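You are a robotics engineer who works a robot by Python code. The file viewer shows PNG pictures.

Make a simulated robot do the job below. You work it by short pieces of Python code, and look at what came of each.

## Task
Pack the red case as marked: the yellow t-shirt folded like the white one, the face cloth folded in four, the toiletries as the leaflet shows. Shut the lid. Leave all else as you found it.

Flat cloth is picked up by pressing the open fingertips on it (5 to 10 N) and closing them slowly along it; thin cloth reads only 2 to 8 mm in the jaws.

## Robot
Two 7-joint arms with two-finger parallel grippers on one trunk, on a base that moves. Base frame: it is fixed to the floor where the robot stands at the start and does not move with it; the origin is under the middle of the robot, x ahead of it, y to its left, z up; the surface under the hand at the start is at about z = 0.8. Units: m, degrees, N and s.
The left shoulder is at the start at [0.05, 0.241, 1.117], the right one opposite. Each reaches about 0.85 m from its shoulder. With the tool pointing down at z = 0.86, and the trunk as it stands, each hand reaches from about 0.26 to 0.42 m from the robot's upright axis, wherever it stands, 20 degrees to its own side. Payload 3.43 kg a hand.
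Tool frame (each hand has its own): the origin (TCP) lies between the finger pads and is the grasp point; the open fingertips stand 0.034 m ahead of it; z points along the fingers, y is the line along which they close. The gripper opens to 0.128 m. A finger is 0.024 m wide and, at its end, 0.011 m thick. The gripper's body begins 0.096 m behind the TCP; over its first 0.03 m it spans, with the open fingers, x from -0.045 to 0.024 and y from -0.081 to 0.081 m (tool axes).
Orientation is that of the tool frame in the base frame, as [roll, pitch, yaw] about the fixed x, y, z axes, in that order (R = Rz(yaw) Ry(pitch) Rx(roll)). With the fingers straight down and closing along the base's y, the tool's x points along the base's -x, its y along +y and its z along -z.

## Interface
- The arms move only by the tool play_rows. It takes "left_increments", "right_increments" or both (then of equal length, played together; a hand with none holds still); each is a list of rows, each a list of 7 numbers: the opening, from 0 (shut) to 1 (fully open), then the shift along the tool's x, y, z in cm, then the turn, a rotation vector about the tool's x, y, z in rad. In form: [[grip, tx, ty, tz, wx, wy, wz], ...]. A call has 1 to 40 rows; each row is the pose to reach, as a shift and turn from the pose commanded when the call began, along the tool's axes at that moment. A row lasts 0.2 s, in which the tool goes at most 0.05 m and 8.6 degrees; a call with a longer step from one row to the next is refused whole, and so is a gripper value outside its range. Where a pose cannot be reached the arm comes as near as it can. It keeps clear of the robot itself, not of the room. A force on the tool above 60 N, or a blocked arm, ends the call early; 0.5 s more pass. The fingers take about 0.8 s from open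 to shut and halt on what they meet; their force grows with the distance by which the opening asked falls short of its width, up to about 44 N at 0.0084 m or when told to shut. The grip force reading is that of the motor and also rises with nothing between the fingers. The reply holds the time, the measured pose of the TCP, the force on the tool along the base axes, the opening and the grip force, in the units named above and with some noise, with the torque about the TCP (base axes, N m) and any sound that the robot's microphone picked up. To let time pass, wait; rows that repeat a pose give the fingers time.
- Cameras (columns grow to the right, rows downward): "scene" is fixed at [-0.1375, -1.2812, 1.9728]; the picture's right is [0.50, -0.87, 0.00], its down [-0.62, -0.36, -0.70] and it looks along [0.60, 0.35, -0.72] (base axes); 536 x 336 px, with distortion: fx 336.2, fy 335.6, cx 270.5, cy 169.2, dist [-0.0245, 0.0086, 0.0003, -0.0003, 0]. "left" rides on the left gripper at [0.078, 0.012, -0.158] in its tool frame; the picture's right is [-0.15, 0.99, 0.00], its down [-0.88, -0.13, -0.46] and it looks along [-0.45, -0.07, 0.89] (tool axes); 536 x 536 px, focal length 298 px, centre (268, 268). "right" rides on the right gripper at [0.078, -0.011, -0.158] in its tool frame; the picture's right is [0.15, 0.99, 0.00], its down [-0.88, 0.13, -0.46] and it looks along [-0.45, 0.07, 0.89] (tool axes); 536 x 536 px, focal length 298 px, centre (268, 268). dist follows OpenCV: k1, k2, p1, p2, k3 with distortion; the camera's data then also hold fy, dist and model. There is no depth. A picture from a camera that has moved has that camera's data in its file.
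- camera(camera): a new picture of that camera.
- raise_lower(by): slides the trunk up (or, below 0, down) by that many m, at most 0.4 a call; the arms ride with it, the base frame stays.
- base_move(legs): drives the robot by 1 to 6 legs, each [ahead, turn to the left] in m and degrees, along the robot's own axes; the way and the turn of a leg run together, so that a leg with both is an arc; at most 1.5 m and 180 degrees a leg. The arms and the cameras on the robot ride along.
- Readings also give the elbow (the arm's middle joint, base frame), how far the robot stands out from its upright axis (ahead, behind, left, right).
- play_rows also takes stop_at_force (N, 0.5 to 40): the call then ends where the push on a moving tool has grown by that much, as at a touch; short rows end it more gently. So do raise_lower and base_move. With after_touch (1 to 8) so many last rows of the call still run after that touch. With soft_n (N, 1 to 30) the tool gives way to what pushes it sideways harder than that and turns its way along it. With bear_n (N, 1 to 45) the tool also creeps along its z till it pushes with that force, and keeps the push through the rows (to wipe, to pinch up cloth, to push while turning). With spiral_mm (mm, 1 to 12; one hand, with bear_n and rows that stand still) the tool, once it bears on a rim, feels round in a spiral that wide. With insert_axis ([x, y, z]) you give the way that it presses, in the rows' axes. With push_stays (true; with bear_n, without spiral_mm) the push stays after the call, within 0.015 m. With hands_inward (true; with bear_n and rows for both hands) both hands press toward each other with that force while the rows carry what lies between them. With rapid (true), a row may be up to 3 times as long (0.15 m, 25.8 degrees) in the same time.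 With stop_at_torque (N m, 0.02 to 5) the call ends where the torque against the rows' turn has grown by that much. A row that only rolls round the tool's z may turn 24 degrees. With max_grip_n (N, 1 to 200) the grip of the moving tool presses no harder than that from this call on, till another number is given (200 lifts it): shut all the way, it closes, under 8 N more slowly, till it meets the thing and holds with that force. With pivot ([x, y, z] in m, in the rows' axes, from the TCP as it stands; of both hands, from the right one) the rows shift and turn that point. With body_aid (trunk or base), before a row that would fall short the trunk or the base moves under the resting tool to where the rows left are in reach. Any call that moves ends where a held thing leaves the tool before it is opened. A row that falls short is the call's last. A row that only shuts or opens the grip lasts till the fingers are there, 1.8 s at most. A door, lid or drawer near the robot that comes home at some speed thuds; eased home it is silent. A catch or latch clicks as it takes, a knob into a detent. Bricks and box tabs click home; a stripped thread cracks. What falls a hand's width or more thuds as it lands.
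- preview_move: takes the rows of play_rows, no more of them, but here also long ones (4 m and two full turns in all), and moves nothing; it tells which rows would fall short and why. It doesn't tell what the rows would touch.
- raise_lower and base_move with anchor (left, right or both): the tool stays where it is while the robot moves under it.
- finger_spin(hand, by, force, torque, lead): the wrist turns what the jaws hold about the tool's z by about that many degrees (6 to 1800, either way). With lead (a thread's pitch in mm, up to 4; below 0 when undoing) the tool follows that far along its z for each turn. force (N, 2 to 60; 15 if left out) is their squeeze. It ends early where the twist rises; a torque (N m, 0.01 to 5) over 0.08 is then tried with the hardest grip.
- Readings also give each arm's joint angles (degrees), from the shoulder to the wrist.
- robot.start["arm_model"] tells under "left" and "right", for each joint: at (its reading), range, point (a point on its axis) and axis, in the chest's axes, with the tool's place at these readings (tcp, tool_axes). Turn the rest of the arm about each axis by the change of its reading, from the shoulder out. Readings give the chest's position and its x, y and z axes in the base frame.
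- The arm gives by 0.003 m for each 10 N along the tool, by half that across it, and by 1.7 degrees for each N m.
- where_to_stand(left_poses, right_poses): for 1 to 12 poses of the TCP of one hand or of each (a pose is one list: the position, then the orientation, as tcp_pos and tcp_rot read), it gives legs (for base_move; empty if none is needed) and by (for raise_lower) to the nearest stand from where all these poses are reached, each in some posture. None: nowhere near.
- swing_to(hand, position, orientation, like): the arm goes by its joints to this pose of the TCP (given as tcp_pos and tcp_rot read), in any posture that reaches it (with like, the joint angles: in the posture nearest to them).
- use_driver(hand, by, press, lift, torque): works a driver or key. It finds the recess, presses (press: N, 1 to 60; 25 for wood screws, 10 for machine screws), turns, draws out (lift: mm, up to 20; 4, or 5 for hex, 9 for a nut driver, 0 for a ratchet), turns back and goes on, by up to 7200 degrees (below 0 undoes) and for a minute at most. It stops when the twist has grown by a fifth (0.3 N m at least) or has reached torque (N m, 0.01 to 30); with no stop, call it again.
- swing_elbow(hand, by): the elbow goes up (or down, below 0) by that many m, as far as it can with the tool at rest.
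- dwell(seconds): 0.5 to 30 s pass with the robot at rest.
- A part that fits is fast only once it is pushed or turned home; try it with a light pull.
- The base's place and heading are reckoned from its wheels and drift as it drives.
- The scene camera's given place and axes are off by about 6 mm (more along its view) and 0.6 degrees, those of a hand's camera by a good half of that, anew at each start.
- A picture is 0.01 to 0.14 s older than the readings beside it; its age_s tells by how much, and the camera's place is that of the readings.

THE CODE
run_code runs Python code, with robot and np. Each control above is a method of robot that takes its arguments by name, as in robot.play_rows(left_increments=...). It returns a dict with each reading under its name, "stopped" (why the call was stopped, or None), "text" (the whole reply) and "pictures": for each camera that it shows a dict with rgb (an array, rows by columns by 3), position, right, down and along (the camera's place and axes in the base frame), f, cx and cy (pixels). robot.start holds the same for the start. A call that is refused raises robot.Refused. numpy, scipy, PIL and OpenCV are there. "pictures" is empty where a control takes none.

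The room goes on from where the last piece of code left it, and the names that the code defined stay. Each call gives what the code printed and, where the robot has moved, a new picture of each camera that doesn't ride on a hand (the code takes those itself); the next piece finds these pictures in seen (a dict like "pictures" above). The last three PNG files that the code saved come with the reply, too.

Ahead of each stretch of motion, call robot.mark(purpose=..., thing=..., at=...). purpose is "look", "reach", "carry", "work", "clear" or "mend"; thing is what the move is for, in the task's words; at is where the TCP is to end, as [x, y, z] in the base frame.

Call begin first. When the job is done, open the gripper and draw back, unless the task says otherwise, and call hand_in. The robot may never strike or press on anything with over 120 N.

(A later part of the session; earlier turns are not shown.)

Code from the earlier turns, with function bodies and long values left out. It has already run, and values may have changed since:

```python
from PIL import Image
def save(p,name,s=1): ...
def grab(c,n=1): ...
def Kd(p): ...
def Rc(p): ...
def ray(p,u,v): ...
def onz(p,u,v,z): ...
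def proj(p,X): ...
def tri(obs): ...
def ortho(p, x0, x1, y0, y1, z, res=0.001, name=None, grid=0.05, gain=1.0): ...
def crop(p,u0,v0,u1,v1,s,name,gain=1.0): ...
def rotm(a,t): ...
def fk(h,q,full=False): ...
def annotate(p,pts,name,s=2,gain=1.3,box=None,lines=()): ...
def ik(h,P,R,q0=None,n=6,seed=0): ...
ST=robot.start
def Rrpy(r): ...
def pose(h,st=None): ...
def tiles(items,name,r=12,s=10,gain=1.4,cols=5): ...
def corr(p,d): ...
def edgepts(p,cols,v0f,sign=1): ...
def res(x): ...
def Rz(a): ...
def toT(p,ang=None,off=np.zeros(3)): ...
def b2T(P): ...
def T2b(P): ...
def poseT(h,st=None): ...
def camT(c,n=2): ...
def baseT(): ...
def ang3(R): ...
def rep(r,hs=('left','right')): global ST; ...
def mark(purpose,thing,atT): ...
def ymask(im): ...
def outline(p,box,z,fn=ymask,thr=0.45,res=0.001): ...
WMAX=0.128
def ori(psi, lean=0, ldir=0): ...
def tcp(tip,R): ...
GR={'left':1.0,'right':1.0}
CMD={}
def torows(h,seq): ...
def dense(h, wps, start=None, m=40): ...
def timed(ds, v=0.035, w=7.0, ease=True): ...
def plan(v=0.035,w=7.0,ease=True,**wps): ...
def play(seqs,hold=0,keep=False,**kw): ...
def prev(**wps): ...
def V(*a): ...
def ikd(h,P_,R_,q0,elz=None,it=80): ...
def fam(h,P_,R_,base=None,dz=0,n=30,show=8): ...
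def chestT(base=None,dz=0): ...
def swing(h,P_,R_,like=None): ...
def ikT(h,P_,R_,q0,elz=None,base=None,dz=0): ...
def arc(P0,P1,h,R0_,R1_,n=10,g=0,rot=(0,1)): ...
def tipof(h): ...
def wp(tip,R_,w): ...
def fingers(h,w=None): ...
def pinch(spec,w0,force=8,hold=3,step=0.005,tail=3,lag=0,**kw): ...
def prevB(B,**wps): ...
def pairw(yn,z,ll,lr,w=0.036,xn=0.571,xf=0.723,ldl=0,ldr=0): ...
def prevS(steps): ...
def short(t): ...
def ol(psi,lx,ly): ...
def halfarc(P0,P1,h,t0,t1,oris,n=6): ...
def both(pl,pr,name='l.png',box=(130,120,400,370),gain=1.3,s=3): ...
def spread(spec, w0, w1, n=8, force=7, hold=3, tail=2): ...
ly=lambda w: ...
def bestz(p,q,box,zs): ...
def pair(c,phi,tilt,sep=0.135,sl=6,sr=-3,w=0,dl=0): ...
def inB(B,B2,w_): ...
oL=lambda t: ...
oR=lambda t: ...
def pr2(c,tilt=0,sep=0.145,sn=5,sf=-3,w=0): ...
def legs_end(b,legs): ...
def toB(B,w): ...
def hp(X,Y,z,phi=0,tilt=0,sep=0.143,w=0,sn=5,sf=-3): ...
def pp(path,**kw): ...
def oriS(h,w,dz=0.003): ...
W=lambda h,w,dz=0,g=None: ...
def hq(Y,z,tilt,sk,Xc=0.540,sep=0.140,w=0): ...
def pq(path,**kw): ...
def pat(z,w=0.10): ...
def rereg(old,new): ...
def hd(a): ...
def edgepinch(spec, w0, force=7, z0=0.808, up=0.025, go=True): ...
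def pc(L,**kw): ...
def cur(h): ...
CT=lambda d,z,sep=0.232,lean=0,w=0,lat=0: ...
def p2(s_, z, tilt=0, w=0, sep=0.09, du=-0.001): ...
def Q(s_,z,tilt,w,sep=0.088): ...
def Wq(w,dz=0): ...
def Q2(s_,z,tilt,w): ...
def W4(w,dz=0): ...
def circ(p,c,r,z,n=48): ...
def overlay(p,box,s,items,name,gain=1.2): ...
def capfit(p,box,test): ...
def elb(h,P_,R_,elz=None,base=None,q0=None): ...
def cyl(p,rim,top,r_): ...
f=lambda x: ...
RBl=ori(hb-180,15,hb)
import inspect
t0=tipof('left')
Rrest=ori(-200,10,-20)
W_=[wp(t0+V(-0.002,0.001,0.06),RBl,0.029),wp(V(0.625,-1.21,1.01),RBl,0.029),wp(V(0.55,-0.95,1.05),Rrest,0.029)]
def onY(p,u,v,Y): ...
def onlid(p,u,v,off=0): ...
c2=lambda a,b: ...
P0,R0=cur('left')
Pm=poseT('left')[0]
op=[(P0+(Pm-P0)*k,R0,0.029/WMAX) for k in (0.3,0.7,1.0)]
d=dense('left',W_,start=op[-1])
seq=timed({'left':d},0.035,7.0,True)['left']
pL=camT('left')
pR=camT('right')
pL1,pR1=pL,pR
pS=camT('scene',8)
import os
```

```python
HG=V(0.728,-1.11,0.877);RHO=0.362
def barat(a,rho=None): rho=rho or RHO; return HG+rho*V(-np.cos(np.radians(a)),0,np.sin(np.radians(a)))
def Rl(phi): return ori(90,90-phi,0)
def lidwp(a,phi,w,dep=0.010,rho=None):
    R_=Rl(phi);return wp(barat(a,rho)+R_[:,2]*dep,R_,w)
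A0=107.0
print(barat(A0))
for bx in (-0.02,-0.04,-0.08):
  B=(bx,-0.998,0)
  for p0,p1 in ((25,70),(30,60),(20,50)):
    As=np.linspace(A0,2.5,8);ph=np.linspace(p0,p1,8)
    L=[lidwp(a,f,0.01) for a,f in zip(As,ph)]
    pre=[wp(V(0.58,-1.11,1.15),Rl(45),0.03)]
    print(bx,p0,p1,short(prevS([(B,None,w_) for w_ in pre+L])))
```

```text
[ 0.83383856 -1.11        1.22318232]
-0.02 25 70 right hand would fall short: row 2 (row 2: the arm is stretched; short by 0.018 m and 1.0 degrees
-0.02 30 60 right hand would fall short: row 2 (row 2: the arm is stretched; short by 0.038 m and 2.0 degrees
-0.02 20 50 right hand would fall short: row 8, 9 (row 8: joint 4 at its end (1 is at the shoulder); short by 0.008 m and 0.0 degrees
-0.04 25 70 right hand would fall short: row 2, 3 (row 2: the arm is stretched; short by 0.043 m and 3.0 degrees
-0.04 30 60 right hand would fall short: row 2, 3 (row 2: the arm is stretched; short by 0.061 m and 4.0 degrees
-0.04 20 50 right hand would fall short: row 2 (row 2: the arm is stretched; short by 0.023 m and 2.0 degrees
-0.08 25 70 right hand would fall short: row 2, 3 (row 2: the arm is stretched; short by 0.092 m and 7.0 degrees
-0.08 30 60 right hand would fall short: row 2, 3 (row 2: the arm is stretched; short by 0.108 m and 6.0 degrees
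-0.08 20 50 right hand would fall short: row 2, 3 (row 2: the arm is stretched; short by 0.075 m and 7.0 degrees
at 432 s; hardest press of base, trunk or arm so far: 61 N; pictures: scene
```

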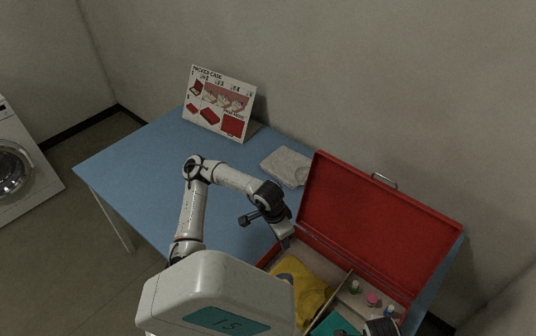

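```python
def dzw(w_,dz): return (w_[0]-V(0,0,dz),w_[1],w_[2])
for (B,dz) in (((0.03,-1.0,0),0),((0.01,-1.0,0),0),((0.0,-1.0,0),0.09),((0.02,-1.0,0),0.09),((0.04,-1.0,0),0.09),((-0.02,-1.0,8),0),((-0.02,-1.0,8),0.09)):
  for p0,p1 in ((25,80),(25,70),(20,65)):
    As=np.linspace(A0,2.5,8);ph=np.linspace(p0,p1,8)
    L=[lidwp(a,f,0.01) for a,f in zip(As,ph)]
    pre=[wp(V(0.58,-1.11,1.15),Rl(45),0.03)]
    print(B,dz,p0,p1,short(prevS([(B,None,dzw(w_,dz)) for w_ in pre+L])))
```

```text
(0.03, -1.0, 0) 0 25 80 every row is in reach
(0.03, -1.0, 0) 0 25 70 every row is in reach
(0.03, -1.0, 0) 0 20 65 right hand would fall short: row 9 (row 9: joint 4 at its end (1 is at the shoulder); short by 0.058 m and 4.0 degrees
(0.01, -1.0, 0) 0 25 80 every row is in reach
(0.01, -1.0, 0) 0 25 70 every row is in reach
(0.01, -1.0, 0) 0 20 65 every row is in reach
(0.0, -1.0, 0) 0.09 25 80 every row is in reach
(0.0, -1.0, 0) 0.09 25 70 every row is in reach
(0.0, -1.0, 0) 0.09 20 65 every row is in reach
(0.02, -1.0, 0) 0.09 25 80 every row is in reach
(0.02, -1.0, 0) 0.09 25 70 every row is in reach
(0.02, -1.0, 0) 0.09 20 65 right hand would fall short: row 8 (row 8: joint 4 at its end (1 is at the shoulder); short by 0.013 m and 1.0 degrees
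(0.04, -1.0, 0) 0.09 25 80 every row is in reach
(0.04, -1.0, 0) 0.09 25 70 right hand would fall short: row 8 (row 8: joint 4 at its end (1 is at the shoulder); short by 0.012 m and 1.0 degrees
(0.04, -1.0, 0) 0.09 20 65 right hand would fall short: row 8, 9 (row 8: joint 4 at its end (1 is at the shoulder); short by 0.081 m and 5.0 degrees
(-0.02, -1.0, 8) 0 25 80 every row is in reach
(-0.02, -1.0, 8) 0 25 70 every row is in reach
(-0.02, -1.0, 8) 0 20 65 every row is in reach
(-0.02, -1.0, 8) 0.09 25 80 every row is in reach
(-0.02, -1.0, 8) 0.09 25 70 every row is in reach
(-0.02, -1.0, 8) 0.09 20 65 right hand would fall short: row 8 (row 8: joint 4 at its end (1 is at the shoulder); short by 0.012 m and 1.0 degrees
at 432 s; hardest press of base, trunk or arm so far: 61 N; pictures: scene
```

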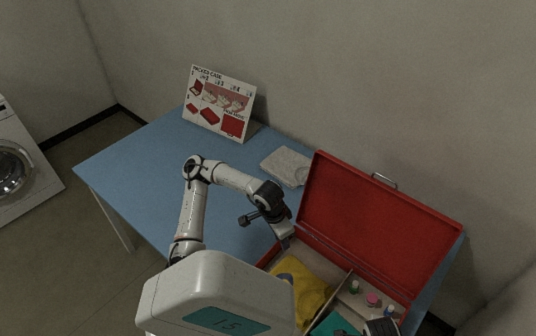

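```python
b=baseT();legs=[[-0.112,27.0]];Bn=legs_end(b,legs);print(Bn)
Pr=poseT('right')[0];Pn=V(Bn[0],Bn[1],0)+Rz(np.radians(Bn[2]-b[2]))@(Pr-V(b[0],b[1],0))
mark('reach','lid',Pn)
r=rep(robot.base_move(legs=legs));CMD.clear()
print(b2T(ST['right_elbow']),b2T(ST['left_elbow']),tipof('left'),tipof('right'))
pL=camT('left');pR=camT('right');pS=camT('scene')
ortho(pR,0.33,0.80,-1.40,-0.82,0.877,0.0005,'oR.png',0.05,1.3)
Image.fromarray(np.hstack([pL['rgb'],pR['rgb']]).astype(np.uint8)).resize((1608,804),Image.BICUBIC).save('h.png')
```

```text
[ 0.01889693 -1.01279979  2.4333    ]
t 433.5 stopped None base [ 0.0191 -1.0112  1.9333] chest z 1.1186
  left [ 0.3544 -0.746   1.0833] yaw,leanX,leanY [-173.    10.     1.2] F [-0.4  0.4 -0.9] w 0.0294 g 0.0 q [123.9, 61.2, -85.7, 123.8, -66.2, 104.8, -109.2]
  right [ 0.4439 -1.1212  1.0124] yaw,leanX,leanY [138.4   9.9   1.1] F [-0.5 -1.1  1.6] w 0.0392 g 0.0 q [116.1, 37.8, -96.1, 112.9, -76.6, 88.0, -62.3]
  >> hardest press of base, trunk or arm so far: 61 N
  >> stops so far: 4
[ 0.31619231 -1.41320107  1.23      ] [ 0.18573366 -0.49915209  1.213     ] [ 0.3602973  -0.74529364  1.04982689] [ 0.44976491 -1.12052612  0.97891344]
at 434 s; hardest press of base, trunk or arm so far: 61 N; pictures: scene, oR.png, h.png
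```

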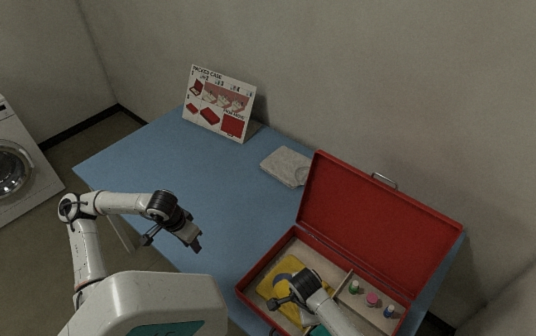

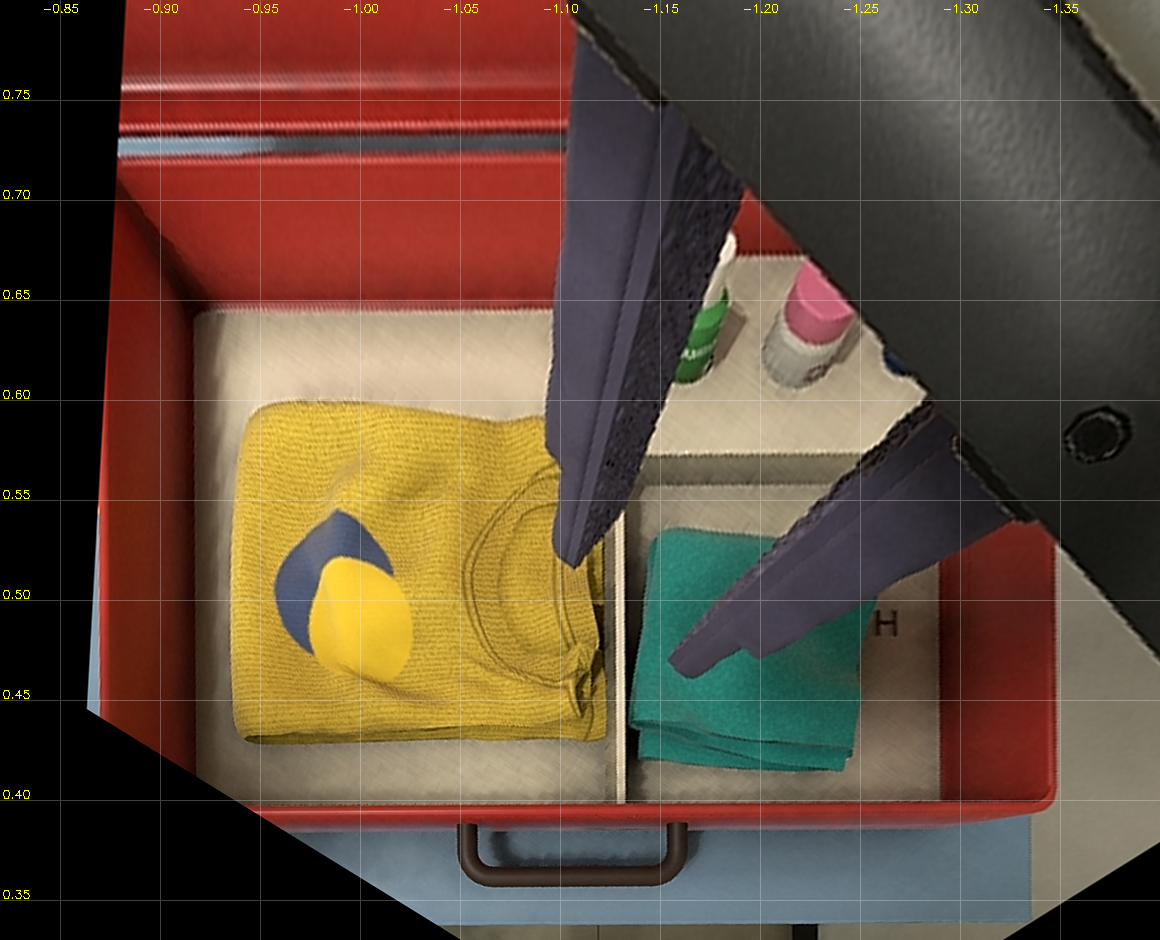

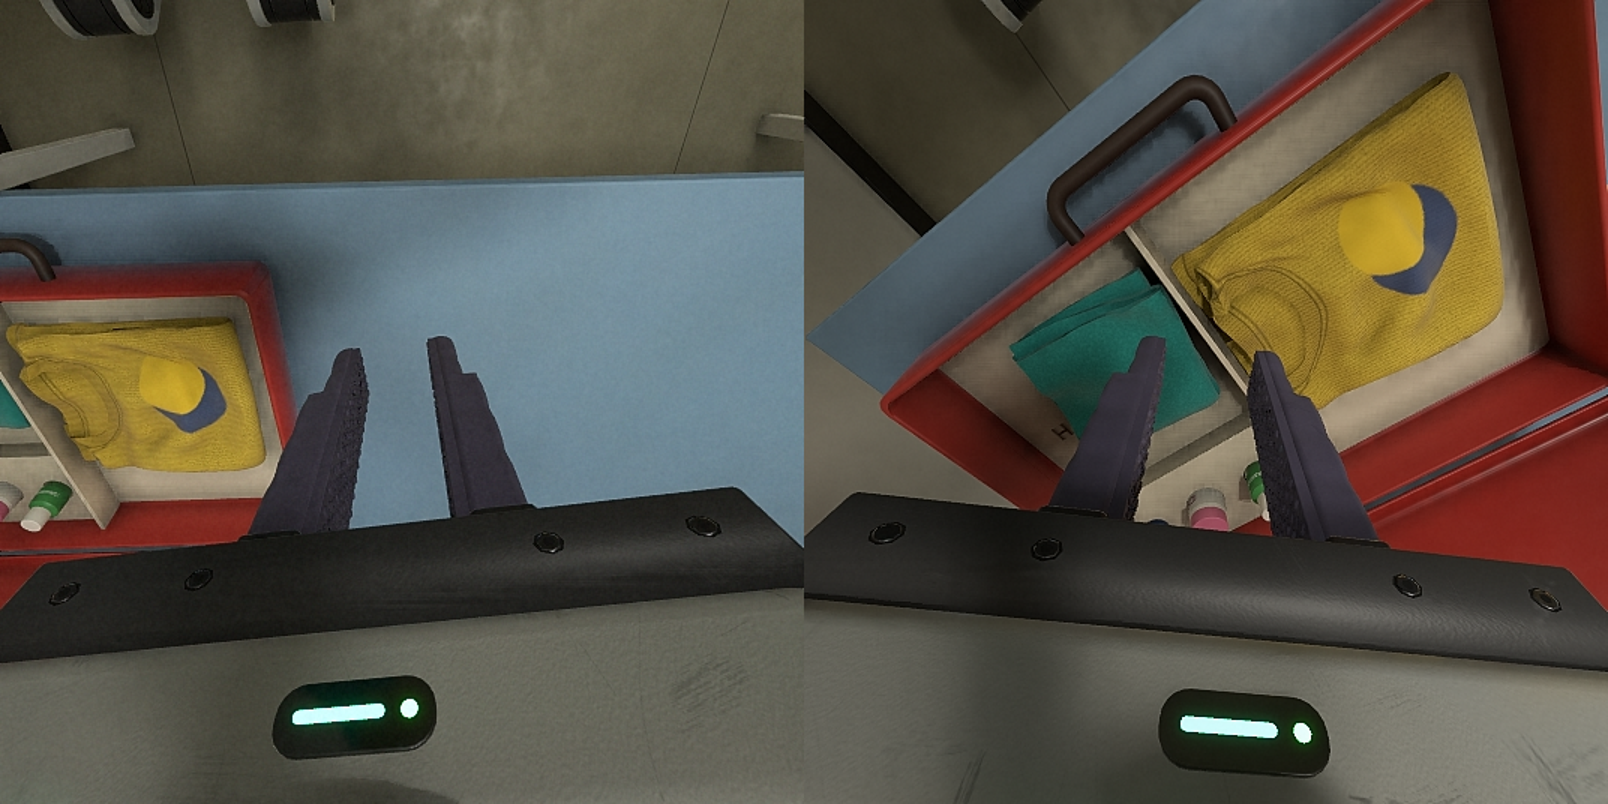

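```python
HG=V(0.727,-1.107,0.877)
W_=[wp(V(0.55,-1.112,1.09),ori(112,35,0),0.032),wp(V(0.70,-1.107,1.20),Rl(34),0.03)]
As=np.linspace(A0,2.5,8);ph=np.linspace(27,72,8)
L=[lidwp(a,f,0.01) for a,f in zip(As,ph)]
print(short(prev(right=W_+L)))
q=None
for w_ in W_+L:
    e=elb('right',w_[0],w_[1],q0=q);q=e[1];print(e)
```

```text
every row is in reach
(array([ 0.302, -1.395,  1.274]), array([126.,  34., -96., 107., -91.,  86., -37.]), np.float64(0.0))
(array([ 0.321, -1.354,  1.28 ]), array([ 124.,   26.,  -97.,   83., -109.,   74.,  -27.]), np.float64(0.0))
(array([ 0.36 , -1.26 ,  1.248]), array([ 115.,    8.,  -96.,   40., -111.,   56.,  -47.]), np.float64(0.0002))
(array([ 0.333, -1.317,  1.28 ]), array([ 123.,   18.,  -95.,   65., -107.,   71.,  -38.]), np.float64(0.0001))
(array([ 0.308, -1.354,  1.297]), array([ 128.,   26.,  -93.,   83., -101.,   83.,  -30.]), np.float64(0.0))
(array([ 0.292, -1.382,  1.299]), array([131.,  31., -90.,  99., -93.,  91., -20.]), np.float64(0.0))
(array([ 0.285, -1.4  ,  1.293]), array([131.,  35., -88., 114., -86.,  94.,  -9.]), np.float64(0.0002))
(array([ 0.291, -1.407,  1.279]), array([128.,  36., -89., 127., -82.,  92.,   3.]), np.float64(0.0001))
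(array([ 0.309, -1.404,  1.254]), array([121.,  36., -94., 137., -86.,  87.,  12.]), np.float64(0.0))
(array([ 0.336, -1.395,  1.209]), array([ 111.,   34., -104.,  139.,  -98.,   81.,   17.]), np.float64(0.0))
at 434 s; hardest press of base, trunk or arm so far: 61 N; pictures: scene
```

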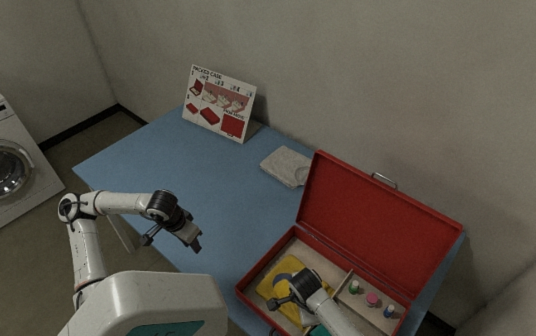

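```python
mark('reach','lid',lidwp(A0,27,0.03)[0])
r=play(plan(right=W_,v=0.04,w=7.5),keep=True)
print(b2T(ST['right_elbow']))
H1=camT('right',4);pS=camT('scene',4)
crop(H1,0,0,536,536,2,'r.png',1.2)
print(proj(H1,barat(A0)))
```

```text
t 436.2 stopped None base [ 0.0188 -1.0112  1.9333] chest z 1.1192
  right [ 0.6722 -1.1065  1.2185] yaw,leanX,leanY [90.1 55.9 -0.1] F [-1.6 -1.8  0.7] w 0.0304 g 0.1 q [123.5, 25.5, -95.5, 83.1, -109.8, 74.7, -27.4]
  >> right joints allow a turn about the tool's z of: [230.0, -140.0]
  >> hardest press of base, trunk or arm so far: 61 N
  >> stops so far: 4
   err right [ 0.4  0.5 -0.5] mm 0.3 deg; rows 11
[ 0.32339879 -1.35397213  1.277     ]
[[361.08185236 221.89266602]]
at 436 s; hardest press of base, trunk or arm so far: 61 N; pictures: scene, r.png
```

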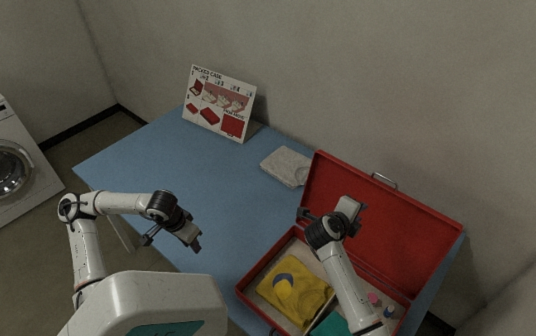

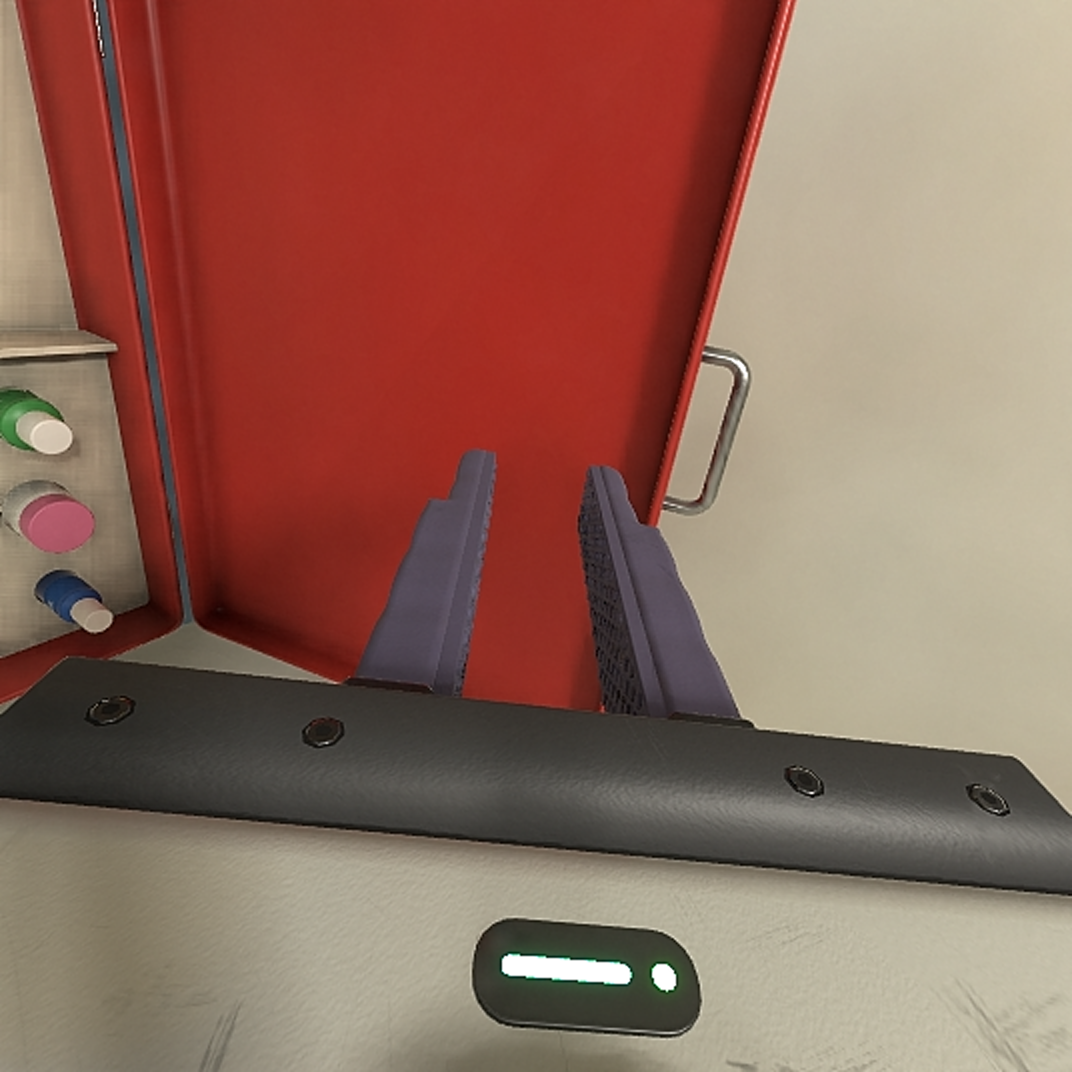

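```python
crop(H1,210,150,390,290,8,'r.png',1.2)
P_,R_=poseT('right')
def toolpt(p,u,v,x=0.012):
    r=R_.T@ray(p,u,v);o=R_.T@(np.array(p['position'])-P_);return o+r*(x-o[0])/r[0]
for nm,a,b in [('tip in',495,453),('tip out',465,453),('step in',450,500),('step out',430,501),('mid',400,570),('base',360,675),('R tip in',590,467),('R tip out',618,472),('R step in',638,522),('R step out',657,528)]:
    print(nm,np.round(toolpt(H1,a/2-.25,b/2-.25),4))
for nm,a,b,us,vs in [('barL',741,372,452,380),('barR',705,500,570,440)]:
    print(nm,tri([(H1,a/2-.25,b/2-.25),(pS,*c2(us,vs))]))
```

```text
tip in [ 0.012  -0.0152  0.0349]
tip out [ 0.012  -0.0248  0.0309]
step in [ 0.012  -0.0247 -0.0073]
step out [ 0.012  -0.0297 -0.0096]
mid [ 0.012  -0.0302 -0.0458]
base [ 0.012  -0.0298 -0.079 ]
R tip in [0.012  0.0168 0.034 ]
R tip out [0.012  0.0262 0.0329]
R step in [ 0.012   0.0271 -0.0054]
R step out [ 0.012   0.032  -0.0077]
barL (array([ 0.83779273, -1.07331546,  1.21973956]), [[-0.8, 0.8], [-0.2, -0.3]])
barR (array([ 0.83695827, -1.13929049,  1.22171803]), [[-0.1, 0.1], [-0.0, -0.0]])
at 436 s; hardest press of base, trunk or arm so far: 61 N; pictures: r.png
```

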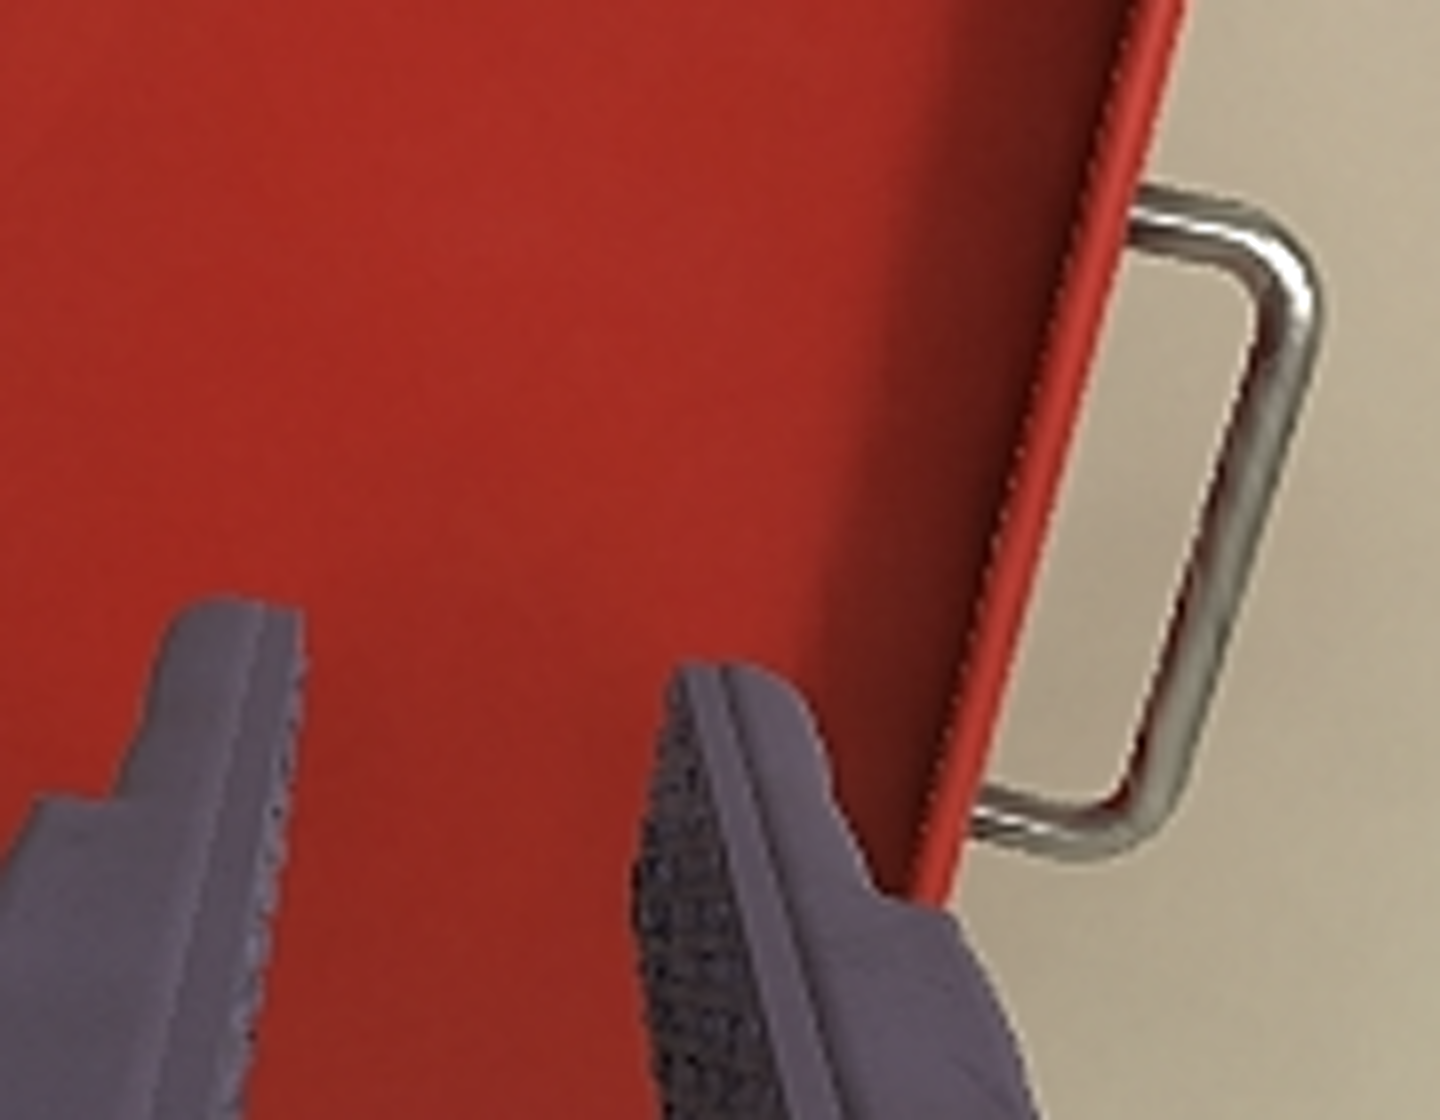

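```python
BAR=V(0.837,-1.1065,1.221);R1=Rl(27)
W_=[wp(BAR-R1[:,2]*0.04,R1,0.018)]
print(short(prev(right=W_+[wp(BAR+R1[:,2]*0.012,R1,0.018)])))
r=play(plan(right=W_,v=0.035),keep=True)
H2=camT('right',4)
crop(H2,200,130,380,310,7,'r.png',1.2)
print((proj(H2,BAR)-[200,130])*7)
```

```text
every row is in reach
t 437.5 stopped None base [ 0.0188 -1.0112  1.9333] chest z 1.1192
  right [ 0.771  -1.1062  1.2544] yaw,leanX,leanY [90.  62.7 -0. ] F [-2.3 -0.1  0.4] w 0.0175 g 0.1 q [118.8, 14.2, -95.1, 54.8, -112.9, 62.6, -40.6]
  >> right joints allow a turn about the tool's z of: [220.0, -130.0]
  >> hardest press of base, trunk or arm so far: 61 N
  >> stops so far: 4
   err right [-0.1  0.3 -0.2] mm 0.3 deg; rows 5
[[478.82043497 681.52732221]]
at 437 s; hardest press of base, trunk or arm so far: 61 N; pictures: scene, r.png
```

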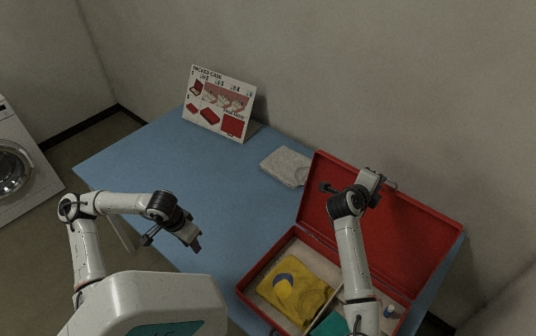

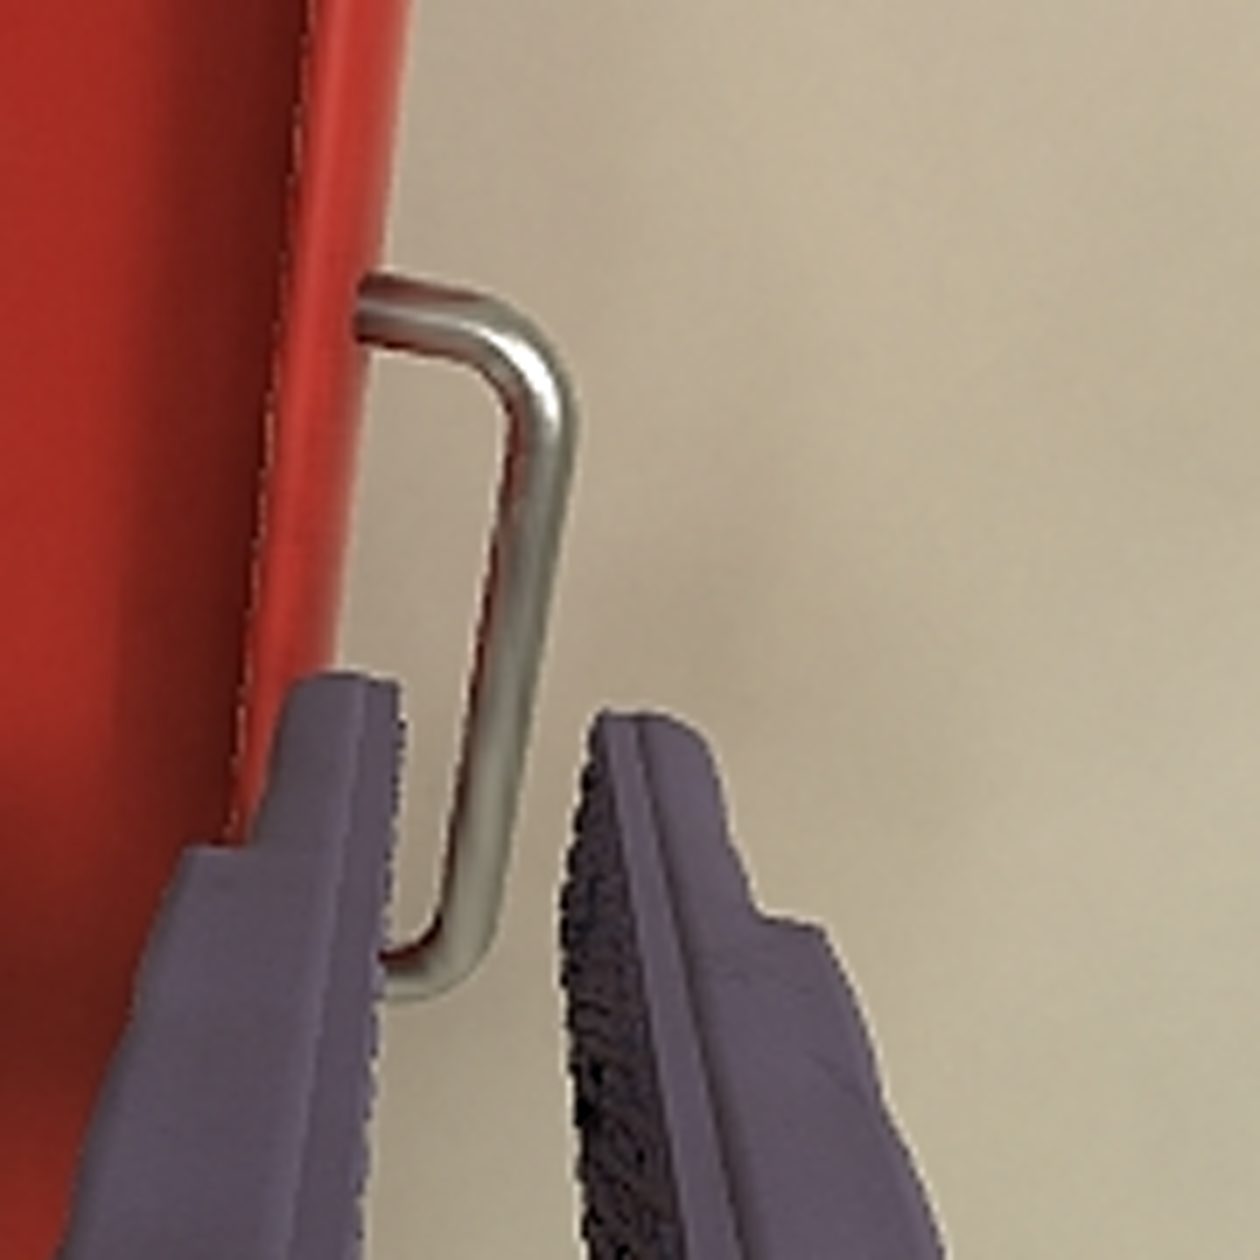

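```python
from scipy.optimize import least_squares
f1=lambda a,b:(210+(a+.5)/8-.5,150+(b+.5)/8-.5)
f2=lambda a,b:(200+(a+.5)/7-.5,130+(b+.5)/7-.5)
obs=[(H1,f1(1140,215),'L'),(H1,f1(1215,227),'L'),(H1,f1(1285,350),'B'),(H1,f1(1238,520),'B'),(H1,f1(1170,765),'B'),(H1,f1(985,812),'R'),(H1,f1(1065,828),'R'),
     (H2,f2(368,306),'L'),(H2,f2(450,321),'L'),(H2,f2(540,435),'B'),(H2,f2(509,650),'B'),(H2,f2(472,900),'B'),(H2,f2(392,978),'R')]
def ld(p,uv,q,d):
    r=ray(p,*uv);n=np.cross(r,d);n/=np.linalg.norm(n);return (q-np.array(p['position']))@n
def res(x,yaw=None):
    c=x[:3];w=x[3];ya=x[4] if yaw is None else yaw;al=np.radians(104.5)
    ey=V(-np.sin(ya),np.cos(ya),0);er=Rz(ya)@V(-np.cos(al),0,np.sin(al))
    return [1000*(ld(p,uv,c,ey) if k=='B' else ld(p,uv,c+ey*w/2*(1 if k=='L' else -1),er)) for p,uv,k in obs]
for yaw in (None,0.0):
    s=least_squares(res,[0.837,-1.106,1.221,0.08,0],kwargs={'yaw':yaw});print(np.round(s.x,4),np.round(s.fun,2))
BARf=s.x[:3]
# lid rim front edge (outer top corner) and lid face
def line2(o1,o2):
    A=[];b=[]
    for p,uv in (o1,o2):
        r=ray(p,*uv);n=V(-r[2],0,r[0]);n/=np.linalg.norm(n);A.append(n[[0,2]]);b.append(n@np.array(p['position']))
    return np.linalg.solve(A,b)
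print('rim inner edge',line2((H1,f1(990,560)),(H2,f2(258,560))))
print('radius',np.hypot(BARf[0]-HG[0],BARf[2]-HG[2]),np.degrees(np.arctan2(BARf[2]-HG[2],-(BARf[0]-HG[0]))))
P_,R_=poseT('right');print('bar in tool',R_.T@(BARf-P_))
crop(H1,20,0,110,90,10,'t.png',1.3)
```

```text
[ 0.8382 -1.1069  1.2231  0.08    0.0444] [-0.02  0.26  0.52  0.17 -0.33 -0.11  0.49 -0.11 -0.13 -0.28 -0.17  0.08
 -0.41]
[ 0.8384 -1.1069  1.223   0.079   0.    ] [-0.03  0.35  0.76  0.19 -0.67 -0.25  0.46 -0.2  -0.12  0.24 -0.1  -0.42
 -0.22]
rim inner edge [0.82325987 1.19805693]
radius 0.36346189788925454 107.84319302367662
bar in tool [-0.00068564  0.0029877   0.07429914]
at 437 s; hardest press of base, trunk or arm so far: 61 N; pictures: t.png
```

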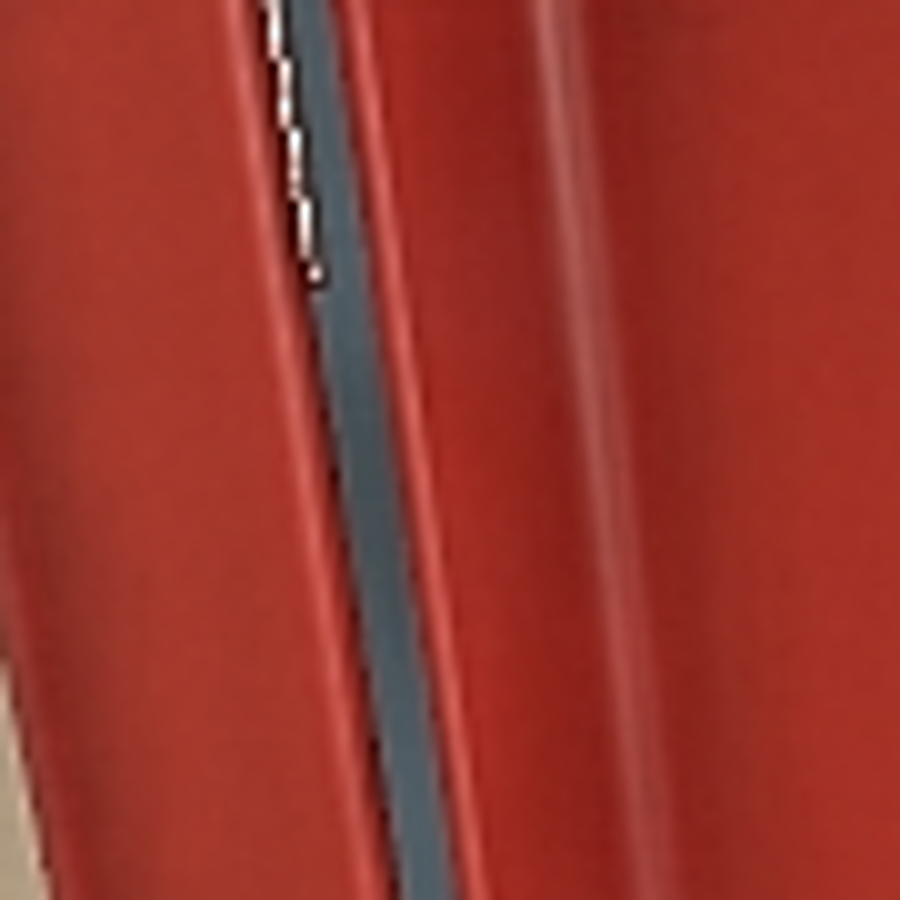

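```python
def strip(p,name,x0=0.70,x1=0.76,y0=-1.10,y1=-0.90,z=0.877):
    return ortho(p,x0,x1,y0,y1,z,0.0002,None,0.01,1.4)
a=strip(H1,None);b_=strip(pR,None);c=strip(pL1,None);d=strip(H1,None,y0=-1.36,y1=-1.16)
Image.fromarray(np.vstack([a,b_,c,d])).save('t.png')
print(H1['position'],pR['position'],pL1['position'])
Image.fromarray(np.vstack([strip(pR,None,0.35,0.42,-1.22,-1.02),strip(pL,None,0.35,0.42,-1.05,-0.85)])).save('o.png');print(pL['position'])
```

```text
[ 0.5386582  -1.02801589  1.29537139] [ 0.35246158 -1.0812126   1.15402291] [ 0.45135817 -0.89848368  1.2237468 ]
Traceback (most recent call last):
  File "code175", line 7, in <module>
    Image.fromarray(np.vstack([strip(pR,None,0.35,0.42,-1.22,-1.02),strip(pL,None,0.35,0.42,-1.05,-0.85)])).save('o.png');print(pL['position'])
                    ~~~~~~~~~^^^^^^^^^^^^^^^^^^^^^^^^^^^^^^^^^^^^^^^^^^^^^^^^^^^^^^^^^^^^^^^^^^^^^^^^^^^^^
ValueError: all the input array dimensions except for the concatenation axis must match exactly, but along dimension 1, the array at index 0 has size 1000 and the array at index 1 has size 1001
at 437 s; hardest press of base, trunk or arm so far: 61 N; pictures: t.png
```

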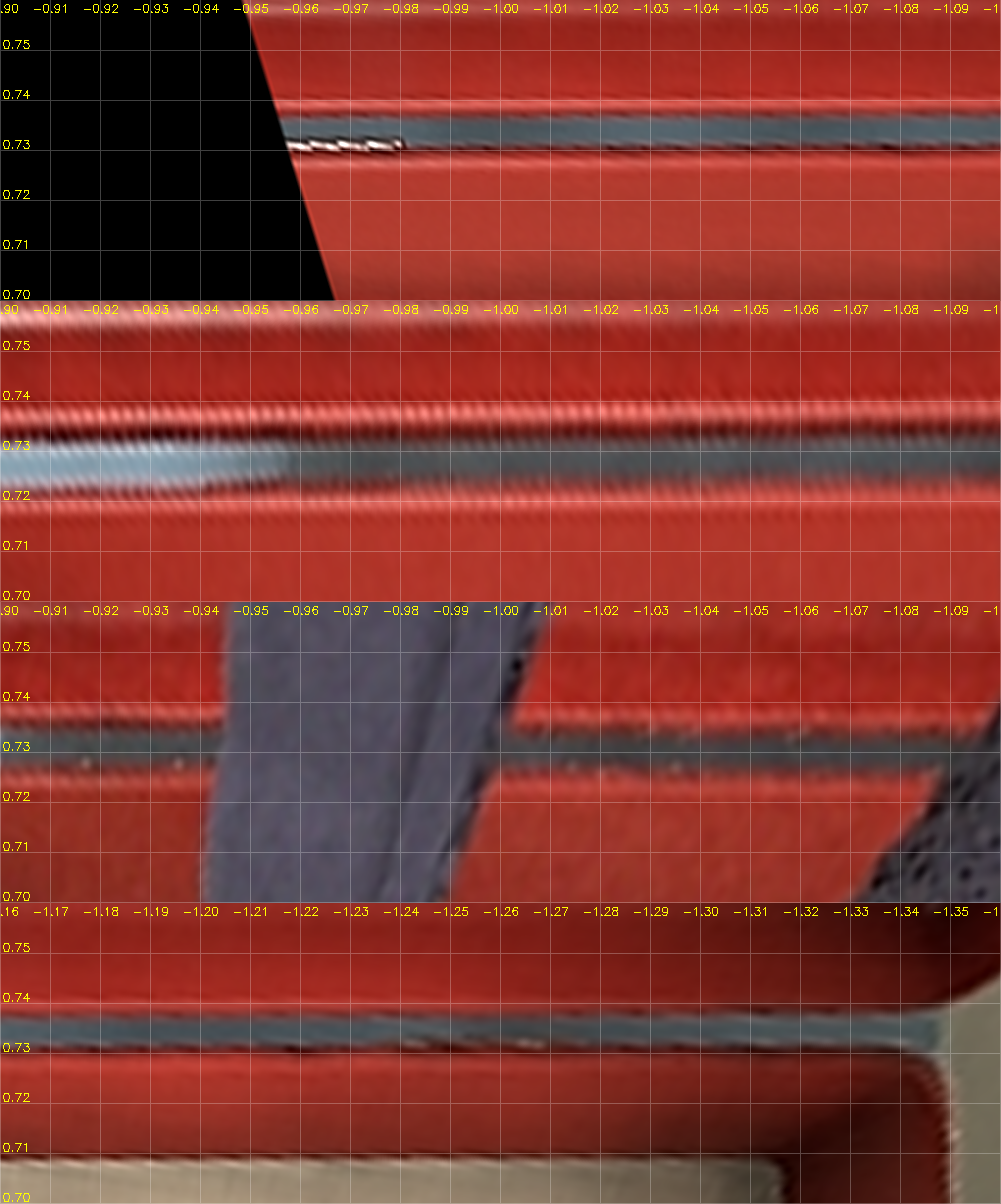

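```python
h=lambda a,b:(a/2-.25,b/2-.25)
g=lambda a,b:((a+.5)/1.5-.5,(b+.5)/1.5-.5)
for nm,a,b_,c in [('green',(49,436),(1570-804,239),(257,452)),('pink',(58,522),(1481-804,313),(213,463)),('blue',(96,618),(1433-804,394),(162,498))]:
    print(nm,tri([(H1,*h(*a)),(pR1,*g(*b_)),(pL1,*g(*c))]))
crop(H1,0,150,130,350,6,'t.png',1.3)
```

```text
green (array([ 0.66745983, -1.17747519,  0.87896815]), [[-2.9, 0.0], [0.8, 2.5], [1.0, -0.2]])
pink (array([ 0.66668594, -1.24172649,  0.86467193]), [[-1.9, 1.2], [0.2, 0.5], [1.5, 0.3]])
blue (array([ 0.66771487, -1.30737491,  0.88609031]), [[-2.5, 1.2], [0.1, 0.8], [1.9, 0.5]])
at 437 s; hardest press of base, trunk or arm so far: 61 N; pictures: t.png
```

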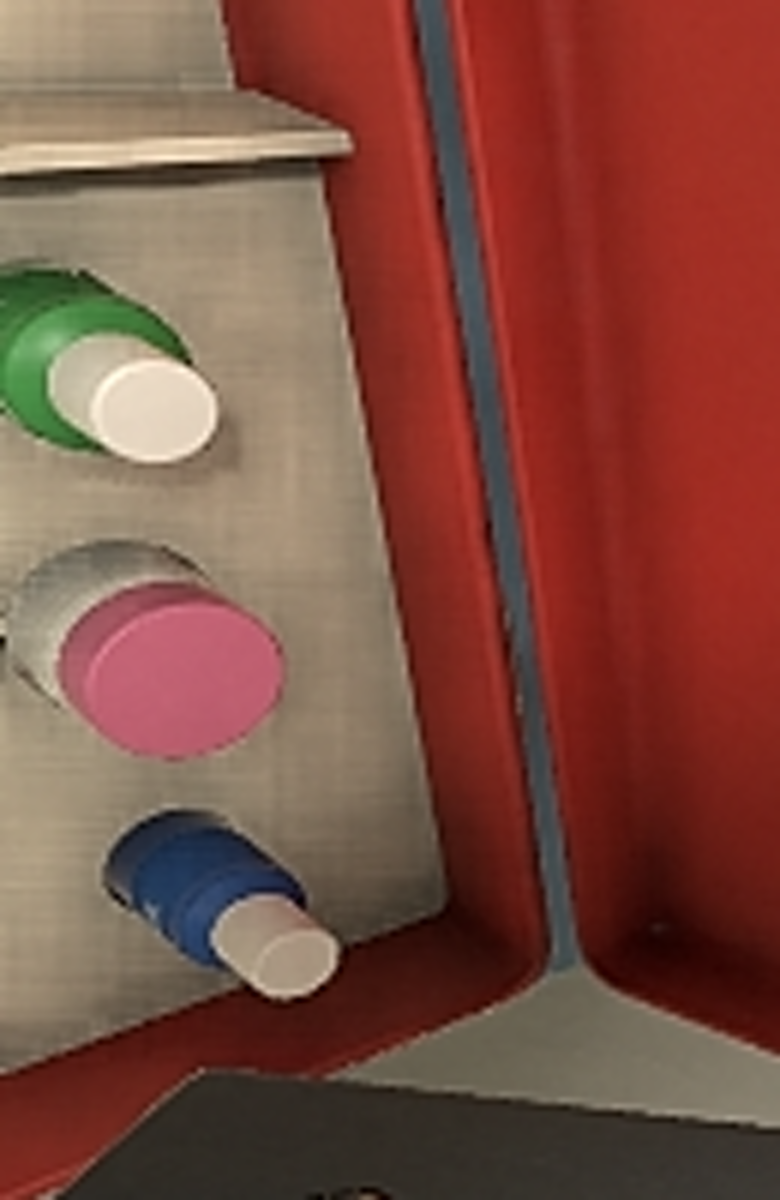

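```python
HG=V(0.738,-1.1069,0.869);RHO=float(np.hypot(BARf[0]-HG[0],BARf[2]-HG[2]));A0=float(np.degrees(np.arctan2(BARf[2]-HG[2],-(BARf[0]-HG[0]))));print(RHO,A0)
DEP=0.012;up=R1[:,1]*0.0006;print(R1[:,1])
g0=GR['right']*WMAX
W_=[wp(BARf+up-R1[:,2]*0.022,R1,g0),wp(BARf+up+R1[:,2]*DEP,R1,g0)]
r=play(plan(right=W_,v=0.02),keep=True,stop_at_force=7)
if not r['stopped']:
    w_=wp(BARf+R1[:,2]*DEP,R1,0.0)
    r=play({'right':[w_]},hold=2,keep=True,max_grip_n=16)
H3=camT('right')
crop(H3,200,150,380,330,7,'r.png',1.2)
```

```text
0.3679335344032924 105.83049471371879
[ 4.53990500e-01 -1.11022302e-16  8.91006524e-01]
t 440.0 stopped None base [ 0.0188 -1.0112  1.9333] chest z 1.1192
  right [ 0.8197 -1.1068  1.2334] yaw,leanX,leanY [90.  62.7  0. ] F [-1.4 -0.3  1.6] w 0.0175 g 0.0 q [113.7, 5.4, -94.1, 34.8, -110.8, 55.7, -51.0]
  >> right joints allow a turn about the tool's z of: [230.0, -120.0]
  >> hardest press of base, trunk or arm so far: 61 N
  >> stops so far: 4
   err right [ 0.6  0.1 -0.1] mm 0.3 deg; rows 5
t 441.5 stopped None base [ 0.0188 -1.0112  1.9333] chest z 1.1192
  right [ 0.8182 -1.1065  1.2322] yaw,leanX,leanY [89.7 62.7 -0. ] F [-4.4 -2.1  1.7] w 0.0077 g 32.6 q [113.7, 5.8, -94.3, 35.8, -111.2, 55.9, -49.6]
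  >> right joints allow a turn about the tool's z of: [230.0, -120.0]
  >> hardest press of base, trunk or arm so far: 61 N
  >> stops so far: 4
   err right [-0.5  0.5 -0.8] mm 0.6 deg; rows 3
at 442 s; hardest press of base, trunk or arm so far: 61 N; pictures: scene, r.png
```

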